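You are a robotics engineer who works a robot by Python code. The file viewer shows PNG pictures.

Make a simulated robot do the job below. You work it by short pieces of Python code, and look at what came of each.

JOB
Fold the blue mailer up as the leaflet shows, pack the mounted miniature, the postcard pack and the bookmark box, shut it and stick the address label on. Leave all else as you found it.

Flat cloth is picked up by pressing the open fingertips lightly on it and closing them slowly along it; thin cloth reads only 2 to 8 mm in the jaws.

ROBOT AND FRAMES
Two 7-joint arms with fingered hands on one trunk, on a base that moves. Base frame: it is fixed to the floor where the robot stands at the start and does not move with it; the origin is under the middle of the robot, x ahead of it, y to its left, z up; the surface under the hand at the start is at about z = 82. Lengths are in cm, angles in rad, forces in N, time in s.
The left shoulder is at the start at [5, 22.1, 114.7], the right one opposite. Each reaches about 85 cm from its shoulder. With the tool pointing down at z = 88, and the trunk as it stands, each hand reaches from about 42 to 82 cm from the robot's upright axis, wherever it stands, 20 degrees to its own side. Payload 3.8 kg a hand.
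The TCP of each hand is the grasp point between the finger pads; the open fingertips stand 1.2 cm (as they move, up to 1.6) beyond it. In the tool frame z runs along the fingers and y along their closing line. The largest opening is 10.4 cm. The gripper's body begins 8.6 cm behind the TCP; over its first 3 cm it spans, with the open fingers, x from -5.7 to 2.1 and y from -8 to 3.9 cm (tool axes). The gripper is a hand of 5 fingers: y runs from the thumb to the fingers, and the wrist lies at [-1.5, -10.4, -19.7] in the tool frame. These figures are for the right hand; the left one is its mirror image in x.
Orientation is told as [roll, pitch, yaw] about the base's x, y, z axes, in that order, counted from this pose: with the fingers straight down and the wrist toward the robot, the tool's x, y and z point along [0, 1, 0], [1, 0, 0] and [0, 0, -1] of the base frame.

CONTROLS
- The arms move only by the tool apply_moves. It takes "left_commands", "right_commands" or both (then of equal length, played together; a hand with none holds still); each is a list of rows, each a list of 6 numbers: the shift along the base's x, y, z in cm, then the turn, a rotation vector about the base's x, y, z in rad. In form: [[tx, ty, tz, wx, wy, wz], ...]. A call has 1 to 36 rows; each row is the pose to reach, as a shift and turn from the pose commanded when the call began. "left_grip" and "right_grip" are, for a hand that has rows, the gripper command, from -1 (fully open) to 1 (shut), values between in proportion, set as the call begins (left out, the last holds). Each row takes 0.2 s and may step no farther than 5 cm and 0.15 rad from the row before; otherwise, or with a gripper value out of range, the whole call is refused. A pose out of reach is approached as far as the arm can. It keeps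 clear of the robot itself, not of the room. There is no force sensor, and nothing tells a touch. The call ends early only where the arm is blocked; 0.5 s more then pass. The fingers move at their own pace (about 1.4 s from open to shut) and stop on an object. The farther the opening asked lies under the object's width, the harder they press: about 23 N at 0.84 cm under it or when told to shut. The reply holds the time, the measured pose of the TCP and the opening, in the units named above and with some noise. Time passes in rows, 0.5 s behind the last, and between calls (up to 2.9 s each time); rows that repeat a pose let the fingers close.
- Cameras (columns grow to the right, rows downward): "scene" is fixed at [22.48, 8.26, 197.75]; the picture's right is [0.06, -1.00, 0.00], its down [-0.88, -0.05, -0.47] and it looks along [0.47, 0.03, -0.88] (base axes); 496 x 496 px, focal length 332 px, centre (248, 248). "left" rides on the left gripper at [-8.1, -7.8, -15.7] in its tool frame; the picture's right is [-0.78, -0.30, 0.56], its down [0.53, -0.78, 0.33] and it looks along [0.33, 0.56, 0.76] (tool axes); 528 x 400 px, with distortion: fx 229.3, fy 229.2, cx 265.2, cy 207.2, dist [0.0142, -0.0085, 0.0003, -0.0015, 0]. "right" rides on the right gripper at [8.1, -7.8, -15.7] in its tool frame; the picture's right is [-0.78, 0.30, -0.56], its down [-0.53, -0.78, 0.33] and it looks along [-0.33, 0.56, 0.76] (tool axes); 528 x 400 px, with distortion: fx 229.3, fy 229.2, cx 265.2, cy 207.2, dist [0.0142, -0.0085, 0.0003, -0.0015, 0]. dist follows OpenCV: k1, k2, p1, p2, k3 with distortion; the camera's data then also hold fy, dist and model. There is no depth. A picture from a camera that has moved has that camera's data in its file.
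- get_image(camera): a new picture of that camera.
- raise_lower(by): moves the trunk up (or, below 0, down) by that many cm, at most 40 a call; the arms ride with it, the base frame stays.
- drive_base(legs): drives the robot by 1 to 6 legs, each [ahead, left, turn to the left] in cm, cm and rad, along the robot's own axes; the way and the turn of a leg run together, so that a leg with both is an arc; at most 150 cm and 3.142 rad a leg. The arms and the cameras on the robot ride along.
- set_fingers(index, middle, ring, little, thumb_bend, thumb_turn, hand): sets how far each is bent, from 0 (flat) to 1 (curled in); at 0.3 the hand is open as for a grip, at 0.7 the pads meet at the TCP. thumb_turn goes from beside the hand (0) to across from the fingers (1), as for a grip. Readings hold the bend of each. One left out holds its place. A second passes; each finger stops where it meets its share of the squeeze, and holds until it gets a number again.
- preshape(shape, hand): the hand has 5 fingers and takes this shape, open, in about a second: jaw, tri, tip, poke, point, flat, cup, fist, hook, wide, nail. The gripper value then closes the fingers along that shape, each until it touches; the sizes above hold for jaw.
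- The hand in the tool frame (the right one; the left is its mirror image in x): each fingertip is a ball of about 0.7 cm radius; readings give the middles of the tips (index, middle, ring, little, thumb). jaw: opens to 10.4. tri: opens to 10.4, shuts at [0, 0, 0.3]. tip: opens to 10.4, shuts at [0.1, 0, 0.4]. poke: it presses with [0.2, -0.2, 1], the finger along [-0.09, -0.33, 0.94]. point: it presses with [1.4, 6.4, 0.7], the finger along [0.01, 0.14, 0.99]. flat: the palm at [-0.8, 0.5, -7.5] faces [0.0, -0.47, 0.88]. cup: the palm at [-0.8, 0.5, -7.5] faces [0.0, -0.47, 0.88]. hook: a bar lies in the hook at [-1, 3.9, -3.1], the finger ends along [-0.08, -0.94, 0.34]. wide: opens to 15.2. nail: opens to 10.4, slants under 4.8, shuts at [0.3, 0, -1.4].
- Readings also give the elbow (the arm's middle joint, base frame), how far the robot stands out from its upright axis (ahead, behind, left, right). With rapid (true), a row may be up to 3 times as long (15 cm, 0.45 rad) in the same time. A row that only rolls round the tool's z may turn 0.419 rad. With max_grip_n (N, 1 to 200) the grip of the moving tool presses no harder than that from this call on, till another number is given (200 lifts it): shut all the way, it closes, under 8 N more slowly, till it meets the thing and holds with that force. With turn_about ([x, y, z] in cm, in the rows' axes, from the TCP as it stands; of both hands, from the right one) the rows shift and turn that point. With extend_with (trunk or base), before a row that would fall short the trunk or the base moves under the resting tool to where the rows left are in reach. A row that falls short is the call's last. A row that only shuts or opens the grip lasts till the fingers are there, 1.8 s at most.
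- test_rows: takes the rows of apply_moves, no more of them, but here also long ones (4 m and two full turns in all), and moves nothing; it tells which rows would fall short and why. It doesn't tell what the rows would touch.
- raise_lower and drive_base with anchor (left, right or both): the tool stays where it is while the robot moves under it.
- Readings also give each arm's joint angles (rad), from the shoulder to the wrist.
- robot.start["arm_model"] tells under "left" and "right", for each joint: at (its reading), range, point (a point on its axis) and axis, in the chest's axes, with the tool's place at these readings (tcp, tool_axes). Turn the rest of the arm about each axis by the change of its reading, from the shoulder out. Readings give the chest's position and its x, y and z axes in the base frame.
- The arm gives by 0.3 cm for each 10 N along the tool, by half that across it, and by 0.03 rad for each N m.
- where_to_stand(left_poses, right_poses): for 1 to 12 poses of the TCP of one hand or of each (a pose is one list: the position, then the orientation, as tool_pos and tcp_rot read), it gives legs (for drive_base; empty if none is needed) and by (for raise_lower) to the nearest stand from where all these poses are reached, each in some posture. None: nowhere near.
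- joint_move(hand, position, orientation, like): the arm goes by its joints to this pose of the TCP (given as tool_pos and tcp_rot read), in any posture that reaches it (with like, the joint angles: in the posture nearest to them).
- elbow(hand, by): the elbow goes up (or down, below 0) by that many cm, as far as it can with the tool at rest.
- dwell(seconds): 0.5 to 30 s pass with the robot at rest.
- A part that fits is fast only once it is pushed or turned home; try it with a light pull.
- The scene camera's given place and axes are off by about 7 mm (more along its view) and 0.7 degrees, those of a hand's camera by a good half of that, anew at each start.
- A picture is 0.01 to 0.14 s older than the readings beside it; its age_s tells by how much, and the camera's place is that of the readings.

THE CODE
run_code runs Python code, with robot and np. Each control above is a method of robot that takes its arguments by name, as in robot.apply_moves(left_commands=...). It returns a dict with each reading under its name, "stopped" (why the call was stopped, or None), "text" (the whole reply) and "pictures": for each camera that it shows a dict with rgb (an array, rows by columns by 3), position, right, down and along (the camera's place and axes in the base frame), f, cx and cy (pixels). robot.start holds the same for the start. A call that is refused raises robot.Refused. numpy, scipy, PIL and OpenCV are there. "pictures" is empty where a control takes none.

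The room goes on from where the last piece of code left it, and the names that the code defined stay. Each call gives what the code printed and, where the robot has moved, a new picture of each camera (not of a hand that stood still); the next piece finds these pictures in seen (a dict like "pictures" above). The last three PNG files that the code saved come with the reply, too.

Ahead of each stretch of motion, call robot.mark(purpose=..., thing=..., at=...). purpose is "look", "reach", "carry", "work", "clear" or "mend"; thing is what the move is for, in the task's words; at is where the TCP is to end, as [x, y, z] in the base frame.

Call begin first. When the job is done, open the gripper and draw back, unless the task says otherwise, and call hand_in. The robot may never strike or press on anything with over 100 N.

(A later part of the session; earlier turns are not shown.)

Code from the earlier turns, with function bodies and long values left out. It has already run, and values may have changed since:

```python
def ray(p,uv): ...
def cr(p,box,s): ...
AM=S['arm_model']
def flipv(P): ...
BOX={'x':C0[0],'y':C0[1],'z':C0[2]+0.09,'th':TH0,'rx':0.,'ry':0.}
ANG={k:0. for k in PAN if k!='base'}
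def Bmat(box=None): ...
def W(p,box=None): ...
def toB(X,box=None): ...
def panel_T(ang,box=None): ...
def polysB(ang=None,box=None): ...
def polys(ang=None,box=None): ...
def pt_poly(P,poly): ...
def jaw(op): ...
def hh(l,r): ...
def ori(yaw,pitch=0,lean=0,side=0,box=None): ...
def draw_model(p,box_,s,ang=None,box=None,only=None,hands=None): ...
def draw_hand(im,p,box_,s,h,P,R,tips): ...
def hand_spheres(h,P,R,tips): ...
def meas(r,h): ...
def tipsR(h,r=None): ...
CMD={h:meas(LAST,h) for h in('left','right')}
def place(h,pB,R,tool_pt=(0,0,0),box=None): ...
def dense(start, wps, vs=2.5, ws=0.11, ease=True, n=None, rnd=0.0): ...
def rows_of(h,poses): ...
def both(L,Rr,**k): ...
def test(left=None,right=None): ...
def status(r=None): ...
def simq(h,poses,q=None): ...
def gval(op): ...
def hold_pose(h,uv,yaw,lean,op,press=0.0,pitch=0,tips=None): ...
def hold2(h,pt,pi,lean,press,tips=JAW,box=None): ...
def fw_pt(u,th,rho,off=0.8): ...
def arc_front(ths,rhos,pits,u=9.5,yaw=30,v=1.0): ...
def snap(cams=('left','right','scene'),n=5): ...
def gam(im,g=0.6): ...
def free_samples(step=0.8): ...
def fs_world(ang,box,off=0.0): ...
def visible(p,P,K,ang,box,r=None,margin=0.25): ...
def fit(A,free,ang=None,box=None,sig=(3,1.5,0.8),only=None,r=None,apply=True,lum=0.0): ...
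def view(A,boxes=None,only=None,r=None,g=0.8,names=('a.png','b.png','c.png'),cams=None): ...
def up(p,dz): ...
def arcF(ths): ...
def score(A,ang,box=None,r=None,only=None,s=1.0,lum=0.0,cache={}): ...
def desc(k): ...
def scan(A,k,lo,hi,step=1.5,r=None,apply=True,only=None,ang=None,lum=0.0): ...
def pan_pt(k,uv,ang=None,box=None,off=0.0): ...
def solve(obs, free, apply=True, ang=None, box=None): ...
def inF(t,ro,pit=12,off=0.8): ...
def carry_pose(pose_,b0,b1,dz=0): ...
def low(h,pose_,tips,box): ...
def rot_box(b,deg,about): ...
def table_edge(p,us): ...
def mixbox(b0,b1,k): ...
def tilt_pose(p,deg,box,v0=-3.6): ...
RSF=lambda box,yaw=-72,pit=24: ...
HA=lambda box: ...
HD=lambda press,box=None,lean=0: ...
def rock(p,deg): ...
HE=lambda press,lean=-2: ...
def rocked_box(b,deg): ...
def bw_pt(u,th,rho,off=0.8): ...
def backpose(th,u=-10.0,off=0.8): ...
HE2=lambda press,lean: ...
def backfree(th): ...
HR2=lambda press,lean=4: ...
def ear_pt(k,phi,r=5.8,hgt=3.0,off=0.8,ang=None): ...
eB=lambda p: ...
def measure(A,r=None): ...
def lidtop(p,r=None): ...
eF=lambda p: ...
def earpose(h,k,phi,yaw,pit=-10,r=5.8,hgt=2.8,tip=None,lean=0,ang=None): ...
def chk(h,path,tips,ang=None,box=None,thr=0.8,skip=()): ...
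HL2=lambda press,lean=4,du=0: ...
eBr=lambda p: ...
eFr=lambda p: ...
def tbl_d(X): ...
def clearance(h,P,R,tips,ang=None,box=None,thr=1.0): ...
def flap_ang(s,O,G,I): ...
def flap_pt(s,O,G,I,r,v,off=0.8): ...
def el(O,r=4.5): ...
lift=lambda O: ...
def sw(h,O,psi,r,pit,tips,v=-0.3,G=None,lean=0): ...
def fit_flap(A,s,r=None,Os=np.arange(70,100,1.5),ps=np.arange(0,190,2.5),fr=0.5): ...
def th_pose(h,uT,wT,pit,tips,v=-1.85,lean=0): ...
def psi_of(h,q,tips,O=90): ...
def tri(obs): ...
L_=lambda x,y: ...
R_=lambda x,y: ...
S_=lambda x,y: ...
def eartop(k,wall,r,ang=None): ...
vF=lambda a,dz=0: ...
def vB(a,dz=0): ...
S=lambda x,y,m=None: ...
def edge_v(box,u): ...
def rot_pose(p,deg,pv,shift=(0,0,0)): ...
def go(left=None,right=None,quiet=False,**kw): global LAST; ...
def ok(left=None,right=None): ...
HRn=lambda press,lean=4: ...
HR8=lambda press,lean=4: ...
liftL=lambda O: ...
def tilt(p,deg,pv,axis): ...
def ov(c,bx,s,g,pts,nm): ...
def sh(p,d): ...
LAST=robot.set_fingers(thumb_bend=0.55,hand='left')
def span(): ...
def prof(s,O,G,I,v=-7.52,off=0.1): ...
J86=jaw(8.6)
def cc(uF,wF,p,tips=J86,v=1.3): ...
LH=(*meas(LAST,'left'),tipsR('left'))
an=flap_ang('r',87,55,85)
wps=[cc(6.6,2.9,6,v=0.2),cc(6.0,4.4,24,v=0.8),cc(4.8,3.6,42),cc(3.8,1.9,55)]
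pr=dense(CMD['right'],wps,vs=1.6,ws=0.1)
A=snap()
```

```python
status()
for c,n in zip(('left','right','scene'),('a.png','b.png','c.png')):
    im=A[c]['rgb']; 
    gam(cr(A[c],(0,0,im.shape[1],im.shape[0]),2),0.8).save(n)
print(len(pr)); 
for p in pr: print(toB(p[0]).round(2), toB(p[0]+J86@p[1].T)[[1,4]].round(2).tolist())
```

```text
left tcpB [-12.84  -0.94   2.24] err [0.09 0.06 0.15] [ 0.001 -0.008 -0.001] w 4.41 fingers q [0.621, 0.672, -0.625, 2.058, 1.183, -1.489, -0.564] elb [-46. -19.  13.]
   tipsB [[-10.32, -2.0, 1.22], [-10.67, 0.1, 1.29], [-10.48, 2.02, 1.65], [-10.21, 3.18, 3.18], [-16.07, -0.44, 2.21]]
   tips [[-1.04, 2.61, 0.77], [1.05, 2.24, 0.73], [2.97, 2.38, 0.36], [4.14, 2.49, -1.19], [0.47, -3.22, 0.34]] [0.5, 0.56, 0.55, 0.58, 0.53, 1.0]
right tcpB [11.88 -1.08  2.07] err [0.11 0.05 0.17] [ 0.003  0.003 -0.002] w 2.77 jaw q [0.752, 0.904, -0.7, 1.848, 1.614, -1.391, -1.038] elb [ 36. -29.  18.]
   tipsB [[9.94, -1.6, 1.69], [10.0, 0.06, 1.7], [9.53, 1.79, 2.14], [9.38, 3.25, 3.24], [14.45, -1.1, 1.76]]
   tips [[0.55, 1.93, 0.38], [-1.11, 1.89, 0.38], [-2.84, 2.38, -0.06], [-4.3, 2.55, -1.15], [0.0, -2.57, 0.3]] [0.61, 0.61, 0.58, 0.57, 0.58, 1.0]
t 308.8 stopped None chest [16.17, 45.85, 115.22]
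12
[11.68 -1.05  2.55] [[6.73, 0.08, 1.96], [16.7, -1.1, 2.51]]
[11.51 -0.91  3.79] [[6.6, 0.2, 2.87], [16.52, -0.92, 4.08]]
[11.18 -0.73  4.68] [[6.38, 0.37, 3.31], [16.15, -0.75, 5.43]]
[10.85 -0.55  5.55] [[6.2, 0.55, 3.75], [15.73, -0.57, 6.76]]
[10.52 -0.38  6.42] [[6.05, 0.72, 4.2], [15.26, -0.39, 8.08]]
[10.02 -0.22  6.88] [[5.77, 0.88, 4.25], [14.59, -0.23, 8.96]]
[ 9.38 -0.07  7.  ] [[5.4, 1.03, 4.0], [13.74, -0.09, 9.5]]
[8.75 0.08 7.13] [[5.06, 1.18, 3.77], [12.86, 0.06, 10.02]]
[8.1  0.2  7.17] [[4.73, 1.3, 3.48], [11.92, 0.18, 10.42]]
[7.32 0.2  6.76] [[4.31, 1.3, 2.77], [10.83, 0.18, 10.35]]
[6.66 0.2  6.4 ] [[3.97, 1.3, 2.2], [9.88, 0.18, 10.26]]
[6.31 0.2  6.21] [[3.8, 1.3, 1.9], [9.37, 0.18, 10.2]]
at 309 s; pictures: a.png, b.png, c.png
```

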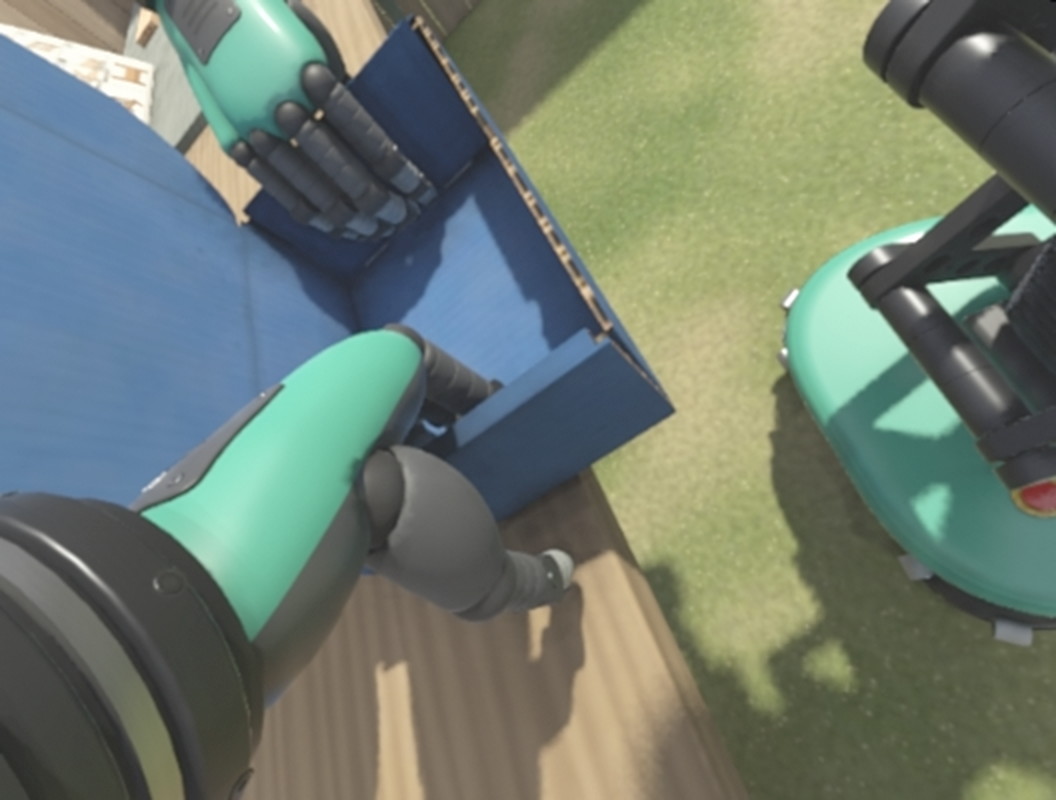

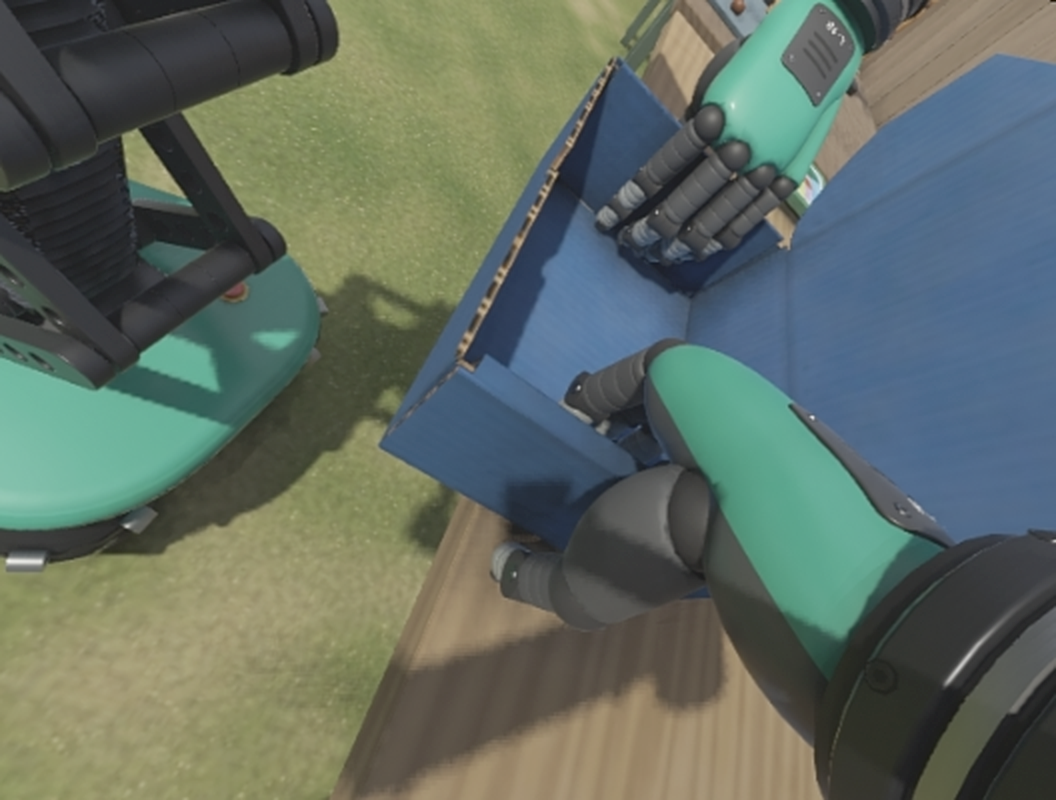

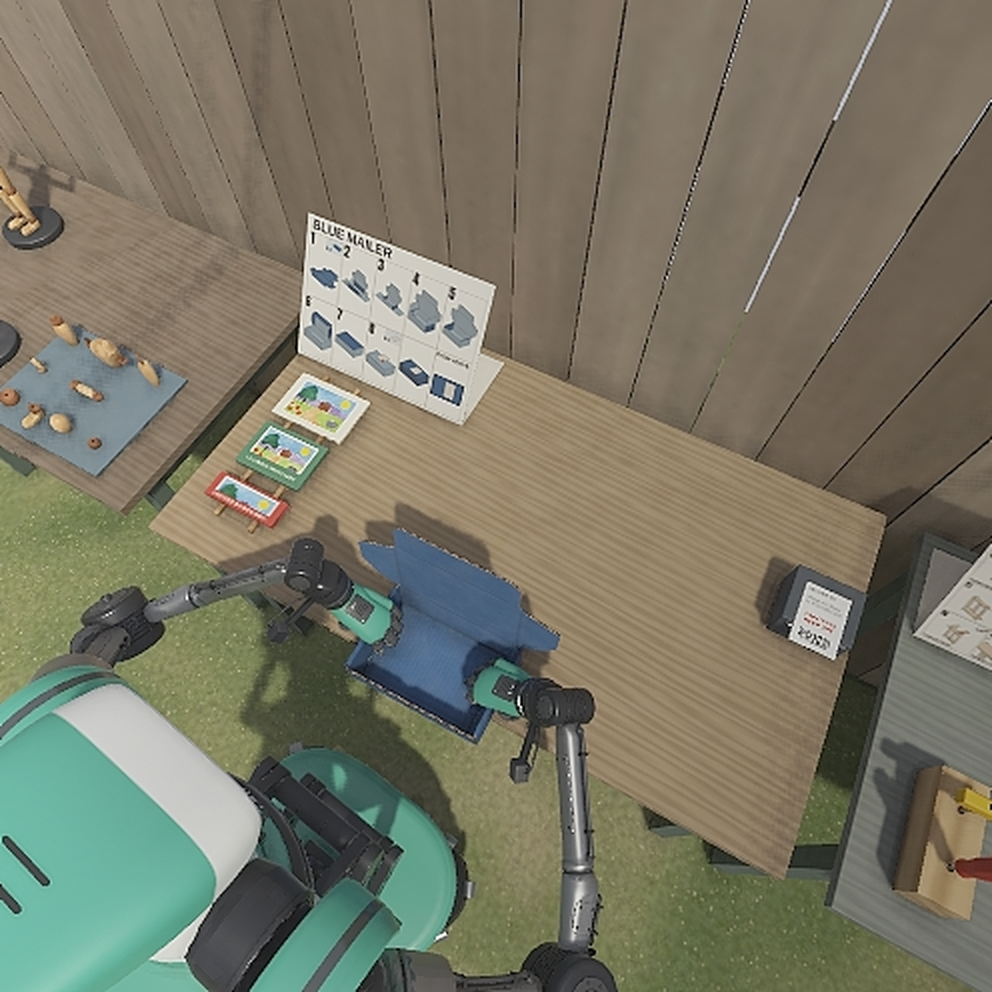

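```python
robot.mark(purpose='mend',thing='right inner panel of the blue mailer',at=pr[-1][0].round(1).tolist())
r=go(None,pr,right_grip=gval(8.6))
A=snap()
view(A,g=0.7,only=[])
```

```text
left tcpB [-12.84  -0.93   2.25] err [0.09 0.07 0.16] [ 0.003 -0.008 -0.001] w 4.4 fingers q [0.62, 0.672, -0.627, 2.056, 1.182, -1.485, -0.564] elb [-46. -19.  12.]
   tipsB [[-10.33, -1.98, 1.22], [-10.74, 0.26, 1.18], [-10.48, 2.03, 1.67], [-10.21, 3.19, 3.2], [-16.08, -0.43, 2.22]]
   tips [[-1.04, 2.61, 0.77], [1.2, 2.19, 0.86], [2.97, 2.38, 0.36], [4.14, 2.49, -1.19], [0.47, -3.22, 0.34]] [0.5, 0.55, 0.55, 0.58, 0.53, 1.0]
right tcpB [6.41 0.12 6.41] err [ 0.1  -0.08  0.19] [0.006 0.004 0.001] w 8.92 jaw q [1.47, 0.41, -1.487, 1.723, 1.222, -1.874, -0.412] elb [ 26. -14.  26.]
   tipsB [[3.83, -0.44, 2.12], [3.83, 1.31, 2.12], [3.49, 2.99, 2.3], [2.1, 4.46, 3.19], [9.59, 0.13, 10.47]]
   tips [[0.59, 4.99, 0.36], [-1.16, 5.0, 0.37], [-2.84, 5.05, -0.01], [-4.32, 5.13, -1.65], [-0.03, -5.15, 0.25]] [0.36, 0.37, 0.37, 0.38, 0.35, 0.98]
t 312.0 stopped None chest [16.32, 45.88, 115.23]
at 312 s; pictures: scene, right, a.png, b.png, c.png
```

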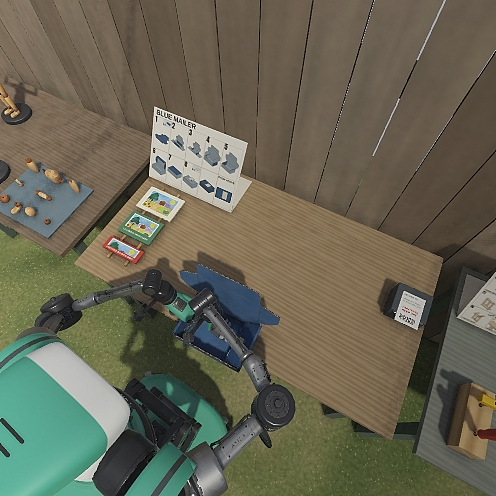

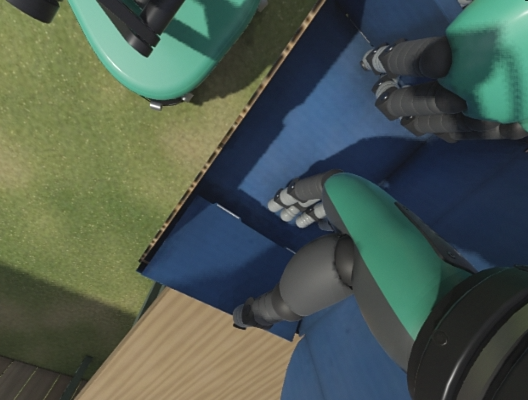

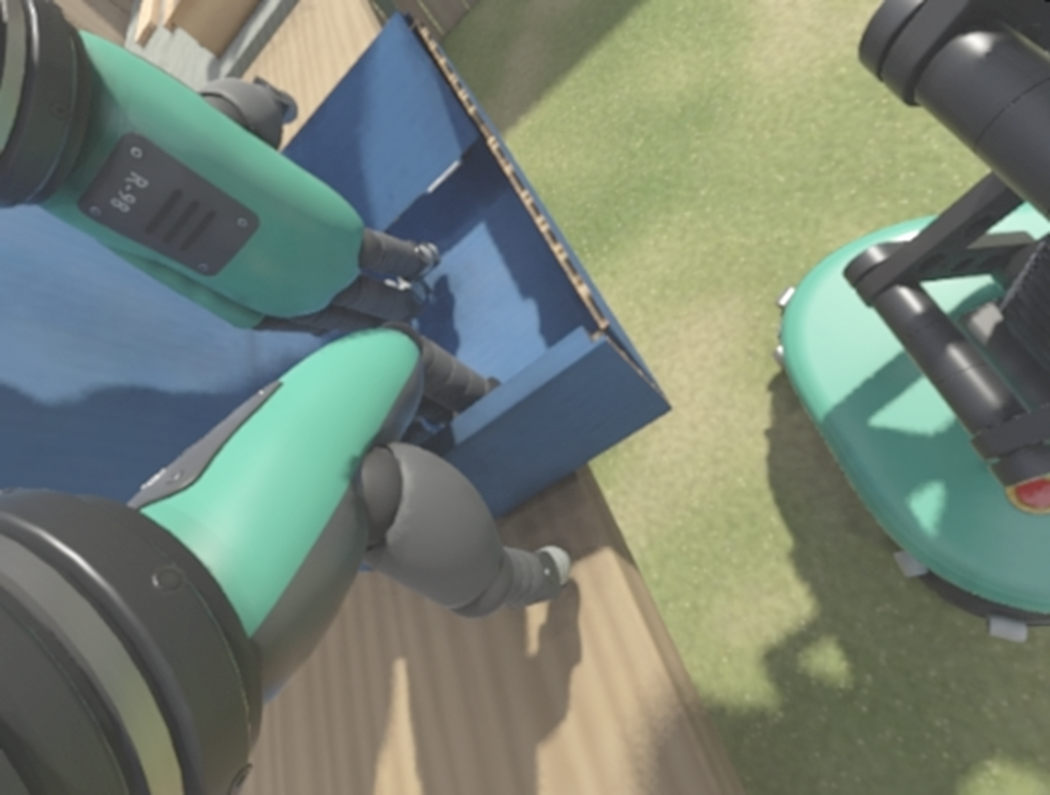

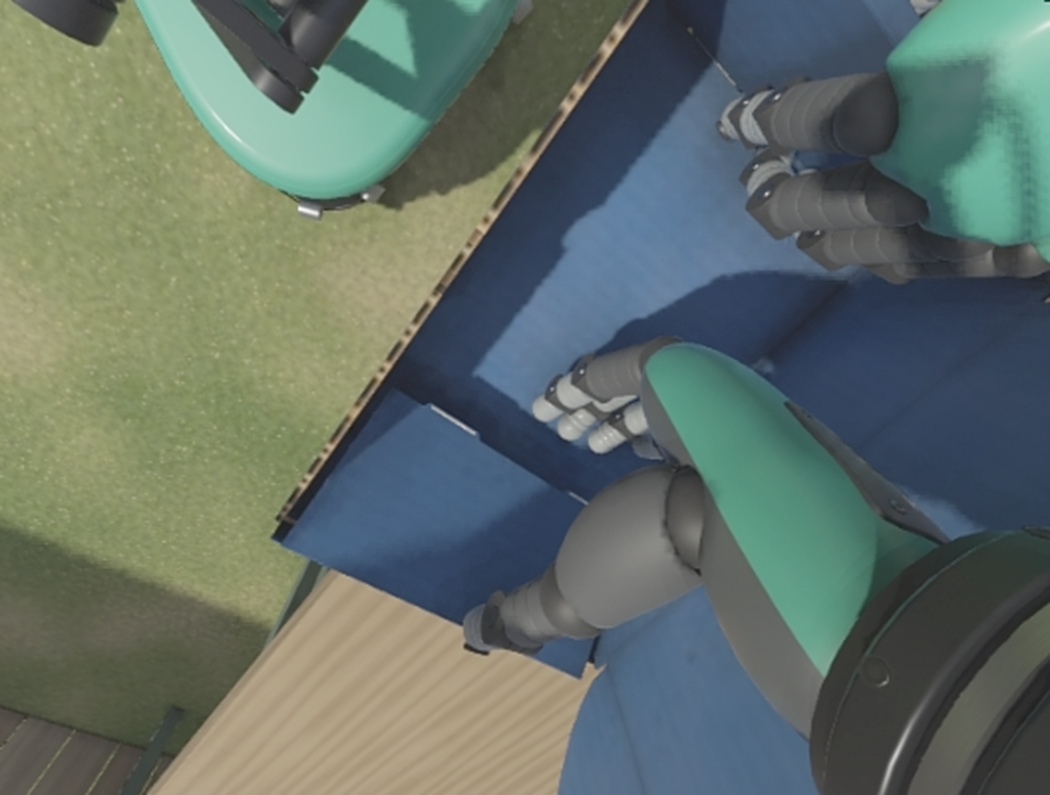

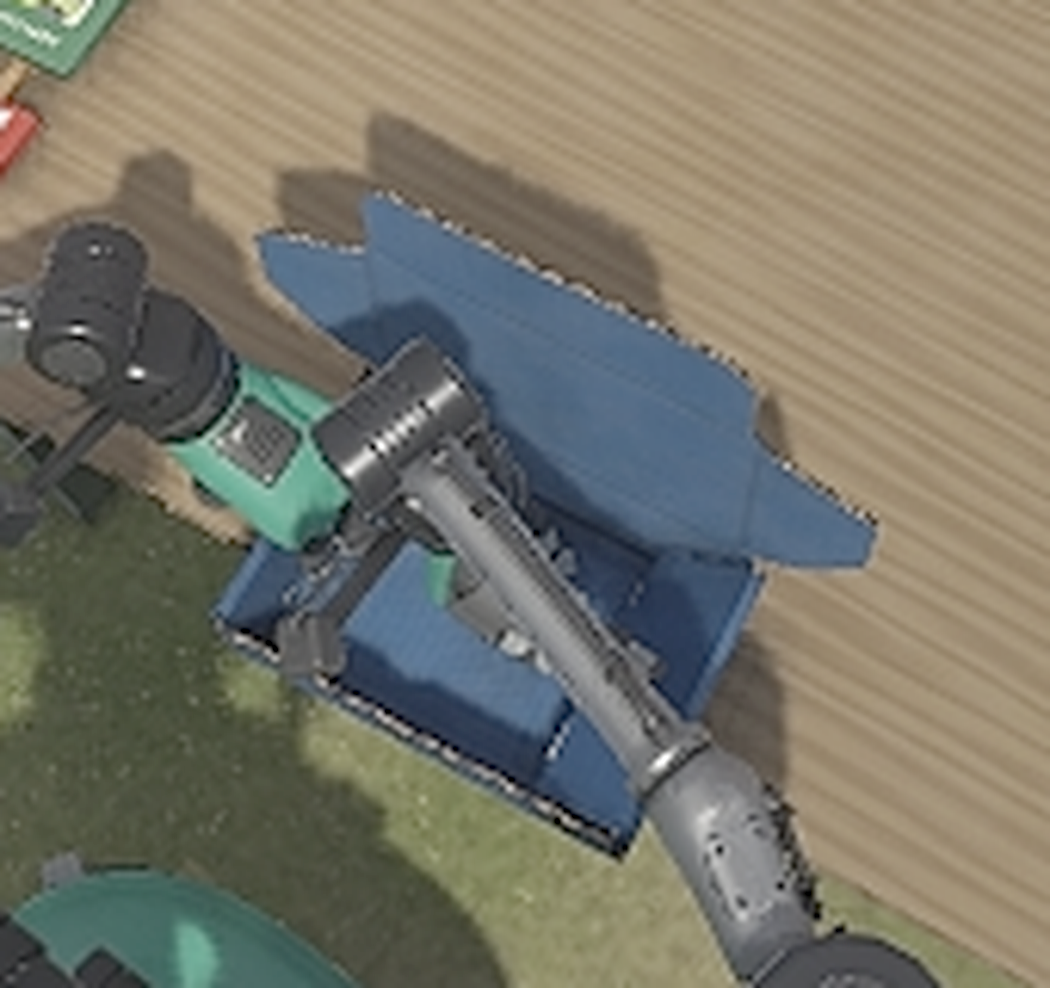

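```python
ANG.update(Gr=55,Ir=82)
a,b=fit(A,['pose'],sig=(1.2,0.7),apply=False)
a,b=fit(A,['pose','Gr','Ir','Or'],sig=(1.5,1.0,0.7),apply=True)
view(A,boxes={'left':(130,0,350,200),'right':(110,130,370,380)},g=0.6)
```

```text
fit {'x': 49.63, 'y': 20.57, 'th': -0.423} th deg -24.24 score 18.71
fit {'x': 49.65, 'y': 20.63, 'th': -0.423, 'Gr': 116.59, 'Ir': 23.81, 'Or': 82.58} th deg -24.21 score 18.61
at 312 s; pictures: a.png, b.png, c.png
```

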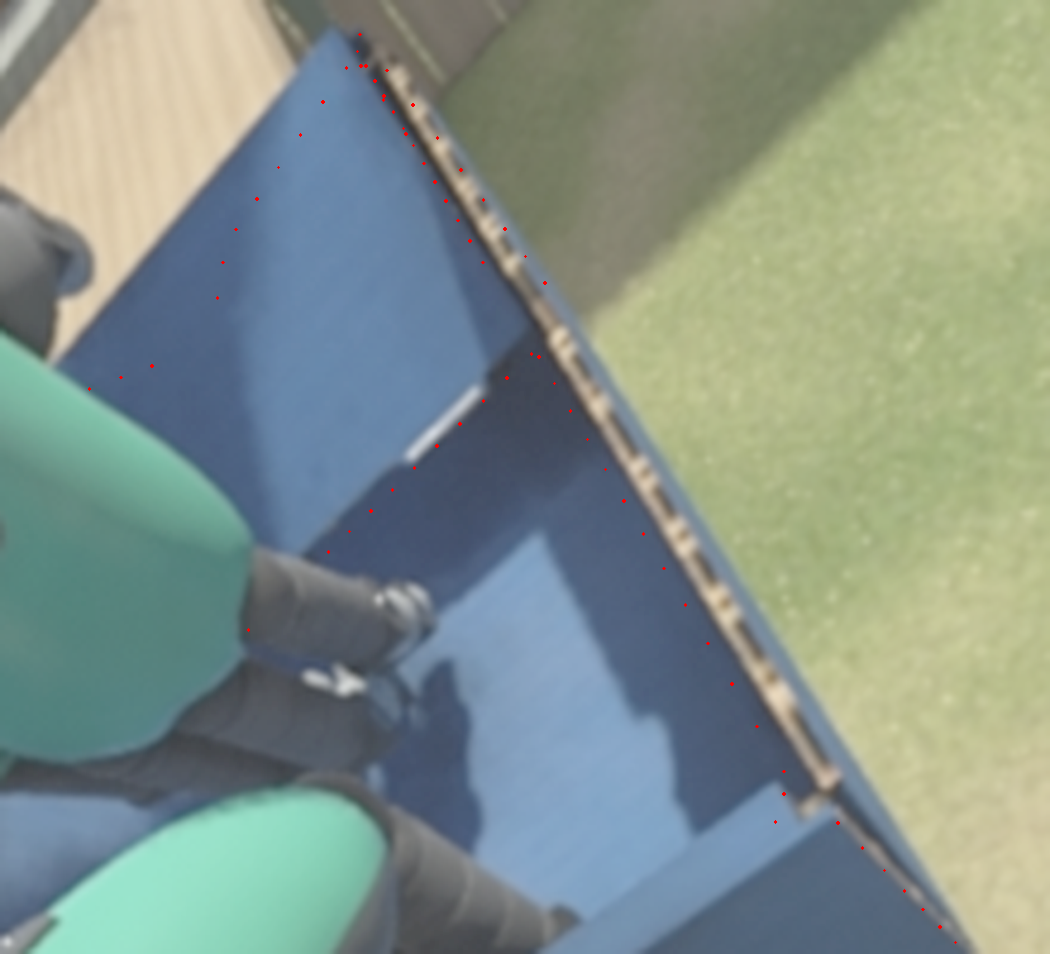

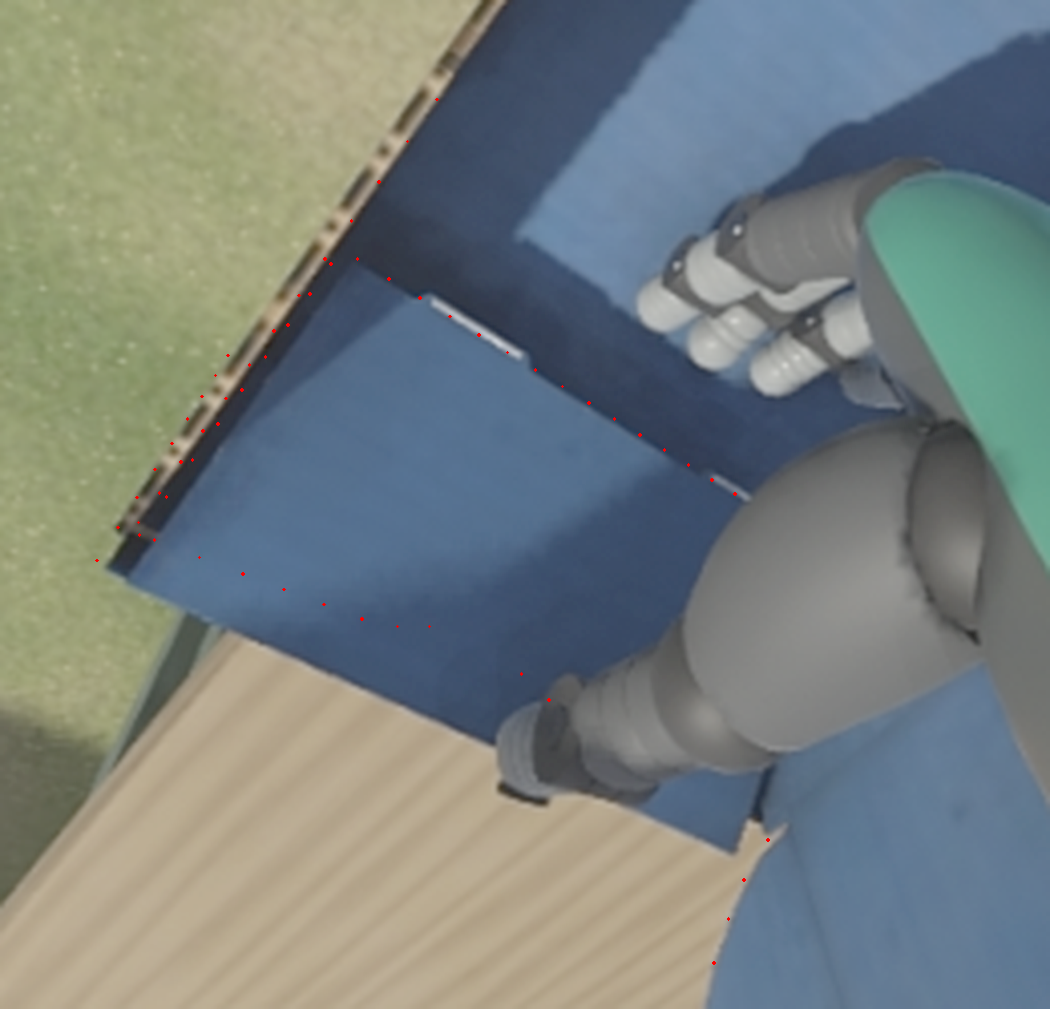

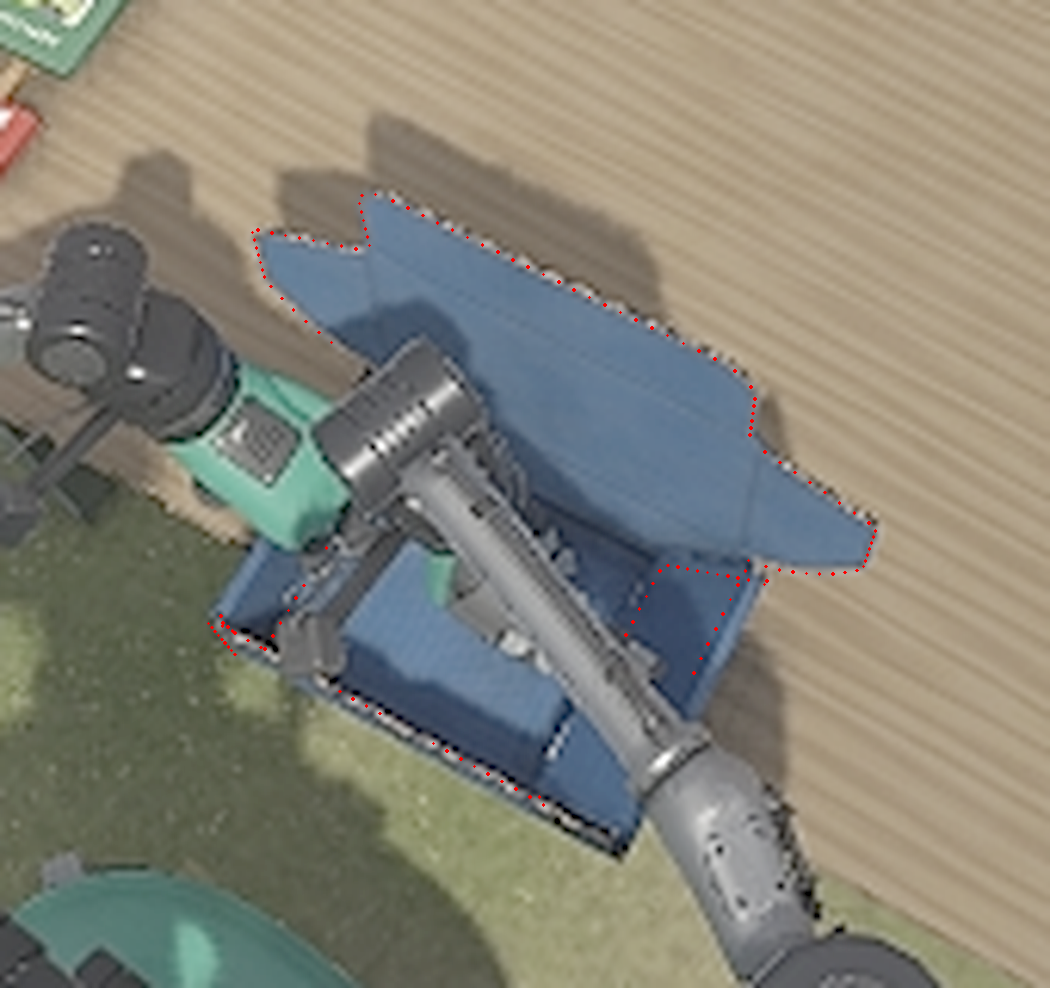

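```python
BOX.update(x=49.63,y=20.60,th=-0.4235); ANG.update(Gr=55,Ir=82,Or=89)
def tri2(A,obs):
    M=np.zeros((3,3)); b=np.zeros(3); rs=[]
    for c,uv in obs.items():
        d=np.array(ray(A[c],uv)).reshape(-1)[:3] if np.ndim(ray(A[c],uv))<3 else None
        d=d/np.linalg.norm(d); o=np.array(A[c]['position']); Q=np.eye(3)-np.outer(d,d); M+=Q; b+=Q@o; rs.append((o,Q))
    X=np.linalg.solve(M,b); return X,[round(float(np.linalg.norm(Q@(X-o))),2) for o,Q in rs]
for nm,obs in dict(top={'left':(199.7,5.2),'right':(140.5,272.9)},tabF={'left':(230.1,81.2),'right':(216.0,203.3)},tabB={'left':(215.0,95.9),'right':(239.0,217.9)}).items():
    try:
        X,e=tri2(A,obs); print(nm,toB(X).round(2),e)
    except Exception as ex: print(ex)
```

```text
top [12.41 -7.39  7.77] [0.13, 0.13]
tabF [ 6.62 -5.24  2.85] [0.13, 0.13]
tabB [ 6.62 -2.76  2.89] [0.16, 0.16]
at 312 s; pictures: none, as the robot has not moved
```

```python
ANG.update(Or=85.5,Gr=54,Ir=84)
def cc2(T,Fg,vT=0.15):
    T=np.array(T,float); Fg=np.array(Fg,float); d=T-Fg; L=np.linalg.norm(d)
    op=(L-1.5)/(11.9-1.5)*10.4; tp=jaw(op); p=np.degrees(np.arctan2(d[1],d[0]))
    return place('right',(T[0],vT,T[1]),ori(90,-p,0),tp[4]),op,p
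pA,opA,_=cc2((12.2,8.95),(6.9,1.95)); print(opA,_)
pm,_,__=cc2((11.6,9.6),(6.2,1.7))
path=dense(CMD['right'],[pm,pA],vs=0.7,ws=0.05)
print(len(path),ok(None,path))
tp=jaw(opA)
for p in path: print(toB(p[0]+tp@p[1].T)[[1,2,3,4]][:,[0,2]].round(2).tolist())
print(chk('right',path,tp,thr=0.3))
print(toB(pan_pt('Ir',(20.35,0))).round(2),toB(pan_pt('Ir',(27.65,0))).round(2))
```

```text
7.280091115700337 52.869075551790516
7 True
[[4.39, 2.39], [3.99, 2.57], [2.7, 3.6], [9.22, 9.62]]
[[4.88, 2.31], [4.47, 2.49], [3.17, 3.51], [9.68, 9.55]]
[[5.44, 2.21], [5.04, 2.39], [3.74, 3.41], [10.23, 9.46]]
[[6.01, 2.11], [5.61, 2.28], [4.3, 3.31], [10.78, 9.37]]
[[6.58, 2.01], [6.17, 2.18], [4.86, 3.2], [11.33, 9.29]]
[[6.93, 1.94], [6.52, 2.13], [5.25, 3.19], [11.9, 9.07]]
[[7.1, 1.91], [6.7, 2.11], [5.44, 3.19], [12.2, 8.95]]
{('Ir', 'index'): (-0.15, 6), ('Ir', 'middle'): (0.14, 6), ('Ir', 'ring'): (0.15, 6), ('Gr', 'thumb'): (0.12, 6), ('Ir', 'thumb'): (0.12, 6)}
[12.1   0.    8.05] [6.8  0.   3.03]
at 312 s; pictures: scene
```

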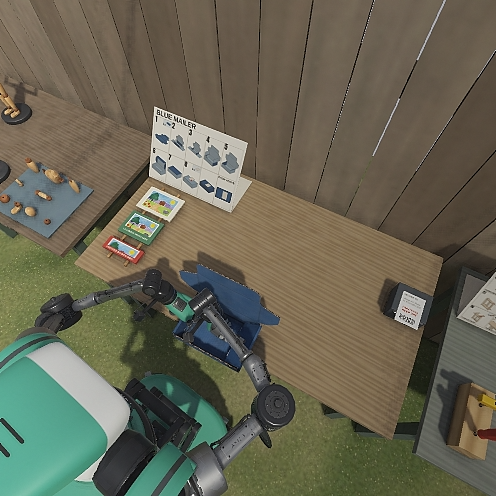

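```python
pA,opA,_=cc2((12.1,8.8),(6.75,1.75)); print(opA,_)
pm=sh(pA,(-1.2,0,0.0))
path=dense(CMD['right'],[pm,pA],vs=0.7,ws=0.05)
robot.mark(purpose='mend',thing='right inner panel of the blue mailer',at=pA[0].round(1).tolist())
r=go(None,path,right_grip=gval(opA))
A=snap()
view(A,boxes={'left':(130,0,350,200),'right':(110,130,370,380)},g=0.6,only=[],cams=['left','right'])
```

```text
7.3501412418107765 52.80640082923576
left tcpB [-12.88  -0.94   2.25] err [0.09 0.07 0.16] [ 0.003 -0.008 -0.001] w 4.4 fingers q [0.62, 0.672, -0.625, 2.058, 1.182, -1.487, -0.564] elb [-46. -19.  12.]
   tipsB [[-10.37, -2.0, 1.22], [-10.77, 0.24, 1.18], [-10.52, 2.01, 1.67], [-10.24, 3.17, 3.2], [-16.12, -0.43, 2.22]]
   tips [[-1.04, 2.61, 0.77], [1.2, 2.19, 0.86], [2.97, 2.38, 0.36], [4.14, 2.49, -1.19], [0.47, -3.22, 0.34]] [0.5, 0.55, 0.55, 0.58, 0.53, 1.0]
right tcpB [9.28 0.11 5.49] err [ 0.03 -0.05  0.06] [0.005 0.004 0.   ] w 7.44 jaw q [1.52, 0.525, -1.55, 1.777, 1.271, -1.775, -0.452] elb [ 29. -15.  27.]
   tipsB [[6.91, -0.47, 1.71], [6.95, 1.23, 1.86], [6.49, 2.95, 1.9], [5.33, 4.33, 2.7], [12.21, 0.07, 8.82]]
   tips [[0.6, 4.44, 0.41], [-1.1, 4.3, 0.35], [-2.82, 4.56, -0.03], [-4.2, 4.63, -1.43], [0.03, -4.43, 0.3]] [0.42, 0.42, 0.41, 0.42, 0.41, 0.99]
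t 313.7 stopped None chest [16.23, 45.82, 115.2]
at 314 s; pictures: scene, right, a.png, b.png
```

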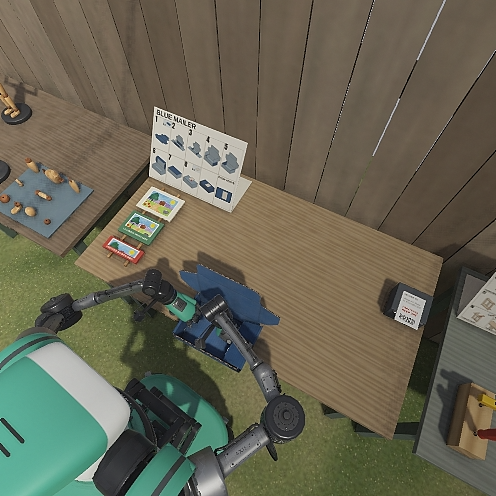

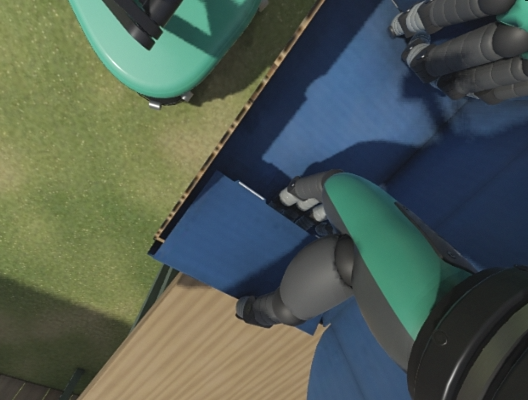

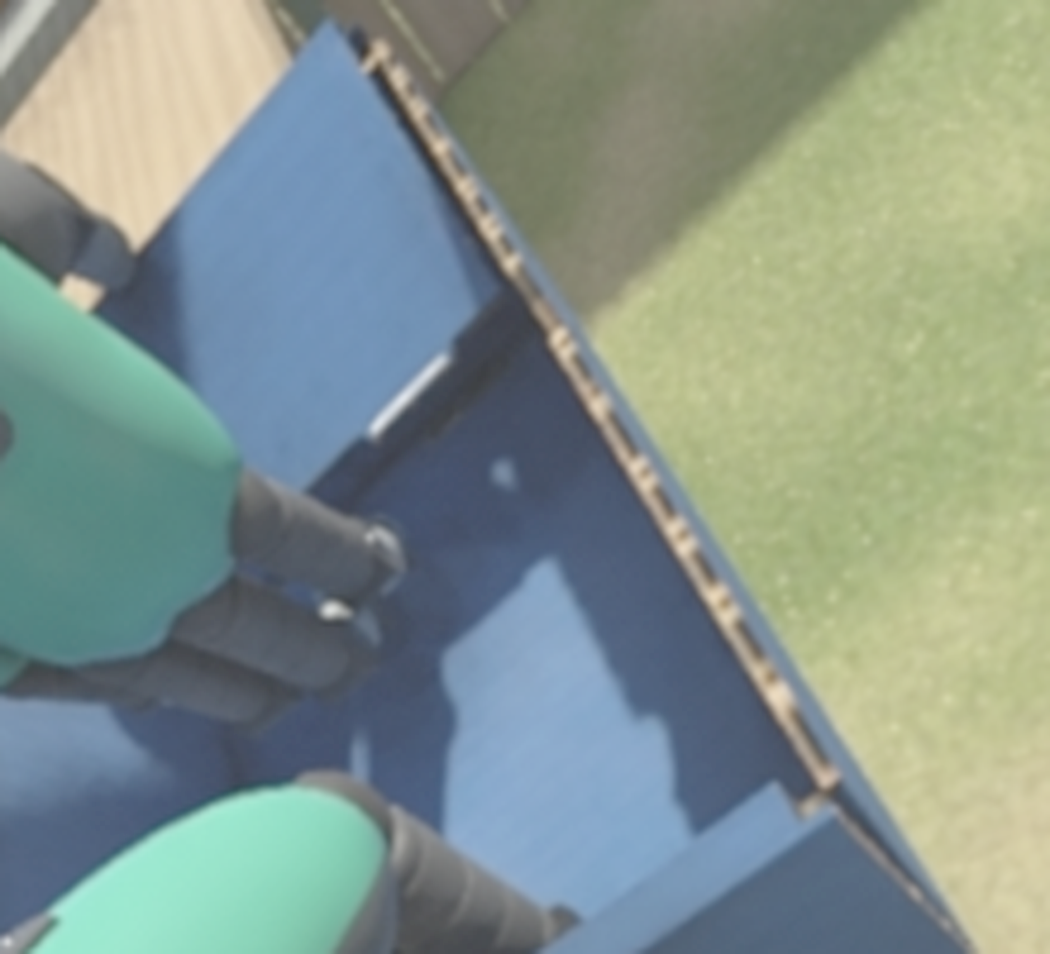

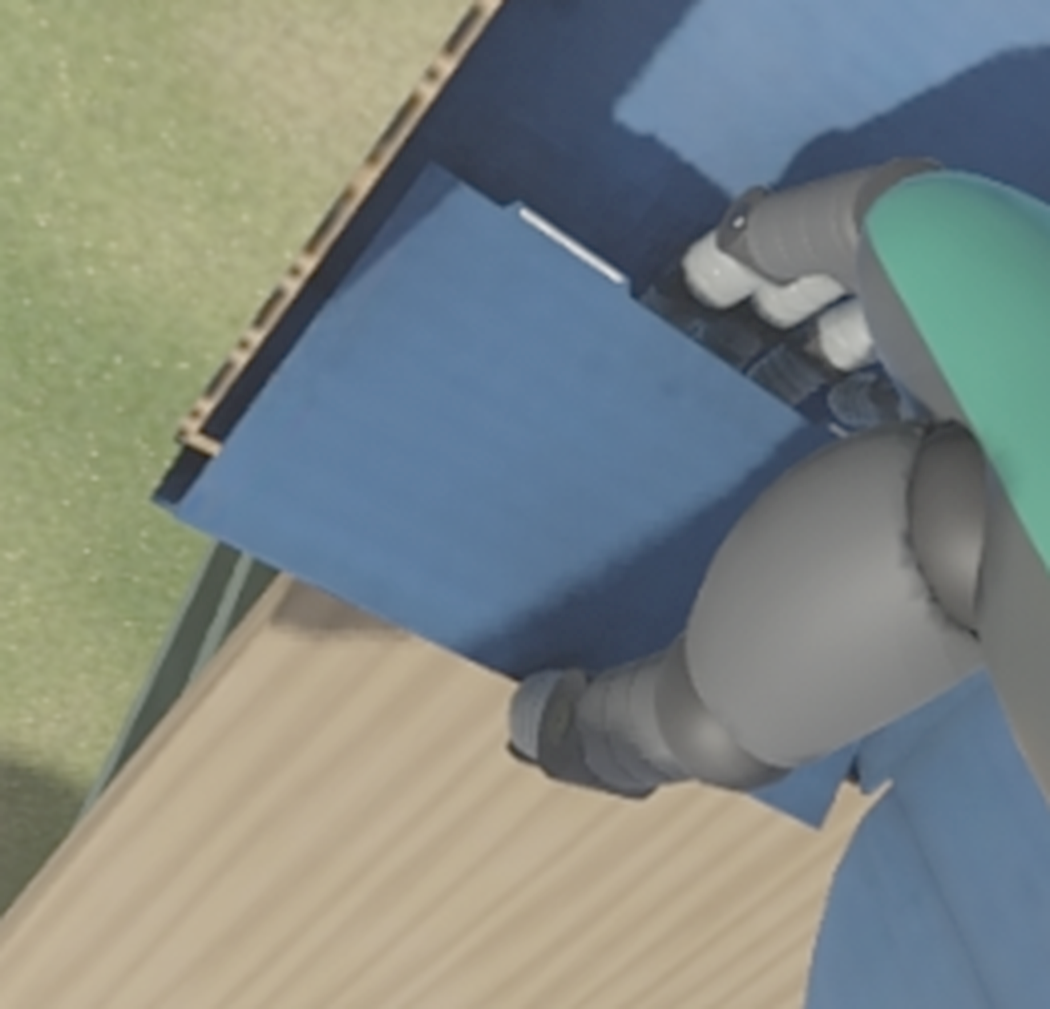

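```python
for nm,obs in dict(top={'left':(198.6,3.3),'right':(150.4,255.1)},tabF={'left':(223.2,74.5),'right':(238.5,181.8)},tabB={'left':(207.4,90.6),'right':(263.5,199.1)},corner={'left':(130+503/4.773-.5,288/4.773-.5),'right':(110+432/4.038-.5,130+163/4.038-.5)}).items():
    X,e=tri2(A,obs); print(nm,toB(X).round(2),e)
print(toB(A['left']['position']),toB(A['right']['position']))
gam(cr(A['right'],(230,160,360,260),8),0.45).save('a.png')
```

```text
top [12.74 -7.46  7.84] [0.07, 0.07]
tabF [ 6.1  -5.21  4.28] [0.17, 0.17]
tabB [ 6.09 -2.75  4.28] [0.14, 0.14]
corner [ 6.29 -7.09  4.37] [0.21, 0.21]
[-19.391  -9.217  18.628] [ 1.511 -8.259 21.135]
at 314 s; pictures: a.png
```

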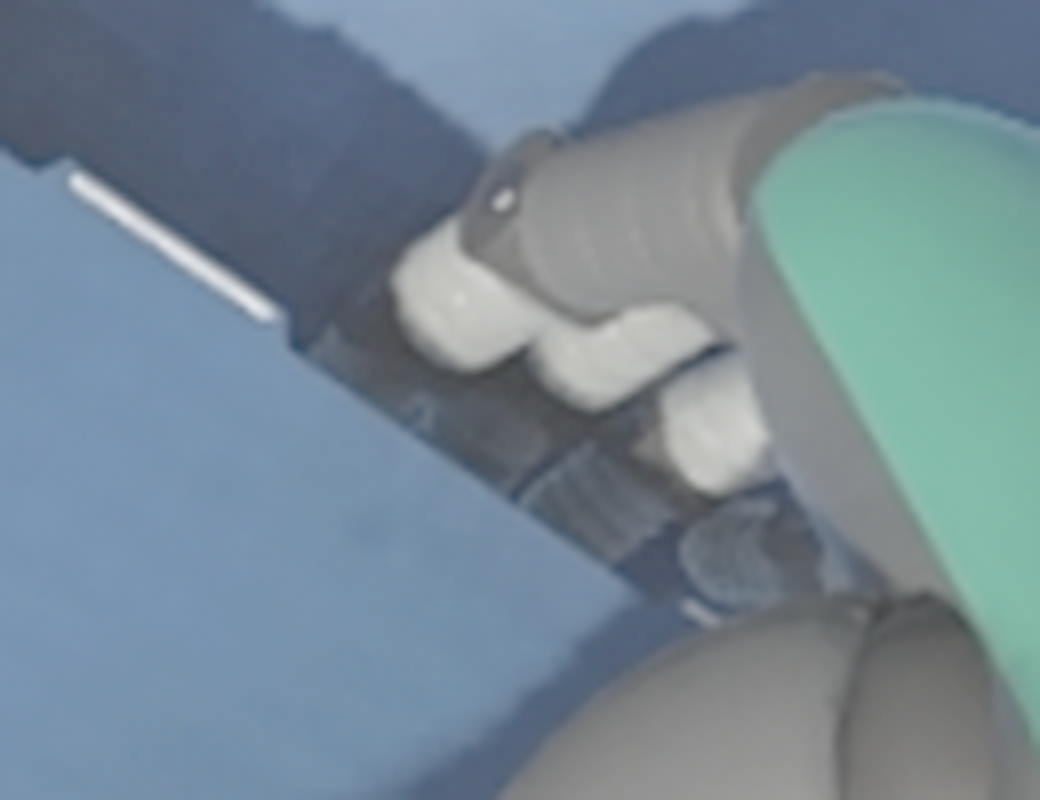

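```python
def cc3(T,p,op,vT=0.15): return place('right',(T[0],vT,T[1]),ori(90,-p,0),jaw(op)[4])
w_=[cc3((12.25,9.25),52,7.35),cc3((12.95,9.0),47.5,7.35),cc3((12.9,8.55),46,7.35),cc3((12.1,8.55),49,7.35)]
path=dense(CMD['right'],w_,vs=0.45,ws=0.04)
tp=jaw(7.35)
for p in path: print(toB(p[0]+tp@p[1].T)[[1,2,3,4]][:,[0,2]].round(2).tolist())
if ok(None,path):
    robot.mark(purpose='mend',thing='right inner panel of the blue mailer',at=path[-1][0].round(1).tolist())
    r=go(None,path)
    A=snap()
    view(A,boxes={'left':(130,0,350,200),'right':(110,130,370,380)},g=0.6,only=[],cams=['left','right'])
```

```text
[[6.97, 1.92], [6.57, 2.11], [5.32, 3.21], [12.16, 8.98]]
[[7.02, 2.25], [6.62, 2.45], [5.38, 3.56], [12.3, 9.23]]
[[7.1, 2.34], [6.71, 2.55], [5.51, 3.71], [12.65, 9.11]]
[[7.14, 2.38], [6.76, 2.61], [5.61, 3.81], [12.94, 8.94]]
[[6.88, 2.08], [6.51, 2.32], [5.38, 3.53], [12.79, 8.55]]
[[6.63, 1.91], [6.25, 2.13], [5.08, 3.32], [12.34, 8.55]]
[[6.49, 1.82], [6.11, 2.04], [4.92, 3.21], [12.1, 8.55]]
left tcpB [-12.88  -0.95   2.25] err [0.09 0.06 0.16] [ 0.003 -0.008 -0.001] w 4.4 fingers q [0.62, 0.672, -0.625, 2.058, 1.182, -1.487, -0.564] elb [-46. -19.  12.]
   tipsB [[-10.37, -2.01, 1.22], [-10.77, 0.23, 1.18], [-10.51, 2.0, 1.67], [-10.24, 3.16, 3.2], [-16.11, -0.44, 2.22]]
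   tips [[-1.04, 2.61, 0.77], [1.2, 2.19, 0.86], [2.97, 2.38, 0.36], [4.14, 2.49, -1.19], [0.47, -3.22, 0.34]] [0.5, 0.55, 0.55, 0.58, 0.53, 1.0]
right tcpB [9.16 0.17 5.52] err [0.12 0.01 0.14] [ 0.007  0.    -0.003] w 7.36 jaw q [1.506, 0.557, -1.518, 1.794, 1.288, -1.74, -0.468] elb [ 29. -16.  28.]
   tipsB [[6.55, -0.4, 1.89], [6.61, 1.3, 2.05], [6.15, 3.02, 2.11], [5.05, 4.4, 2.99], [12.45, 0.23, 8.81]]
   tips [[0.6, 4.44, 0.41], [-1.1, 4.3, 0.35], [-2.82, 4.56, -0.03], [-4.2, 4.63, -1.43], [-0.09, -4.64, 0.32]] [0.42, 0.42, 0.41, 0.42, 0.42, 0.99]
t 315.5 stopped None chest [16.22, 45.81, 115.2]
at 316 s; pictures: scene, right, a.png, b.png
```

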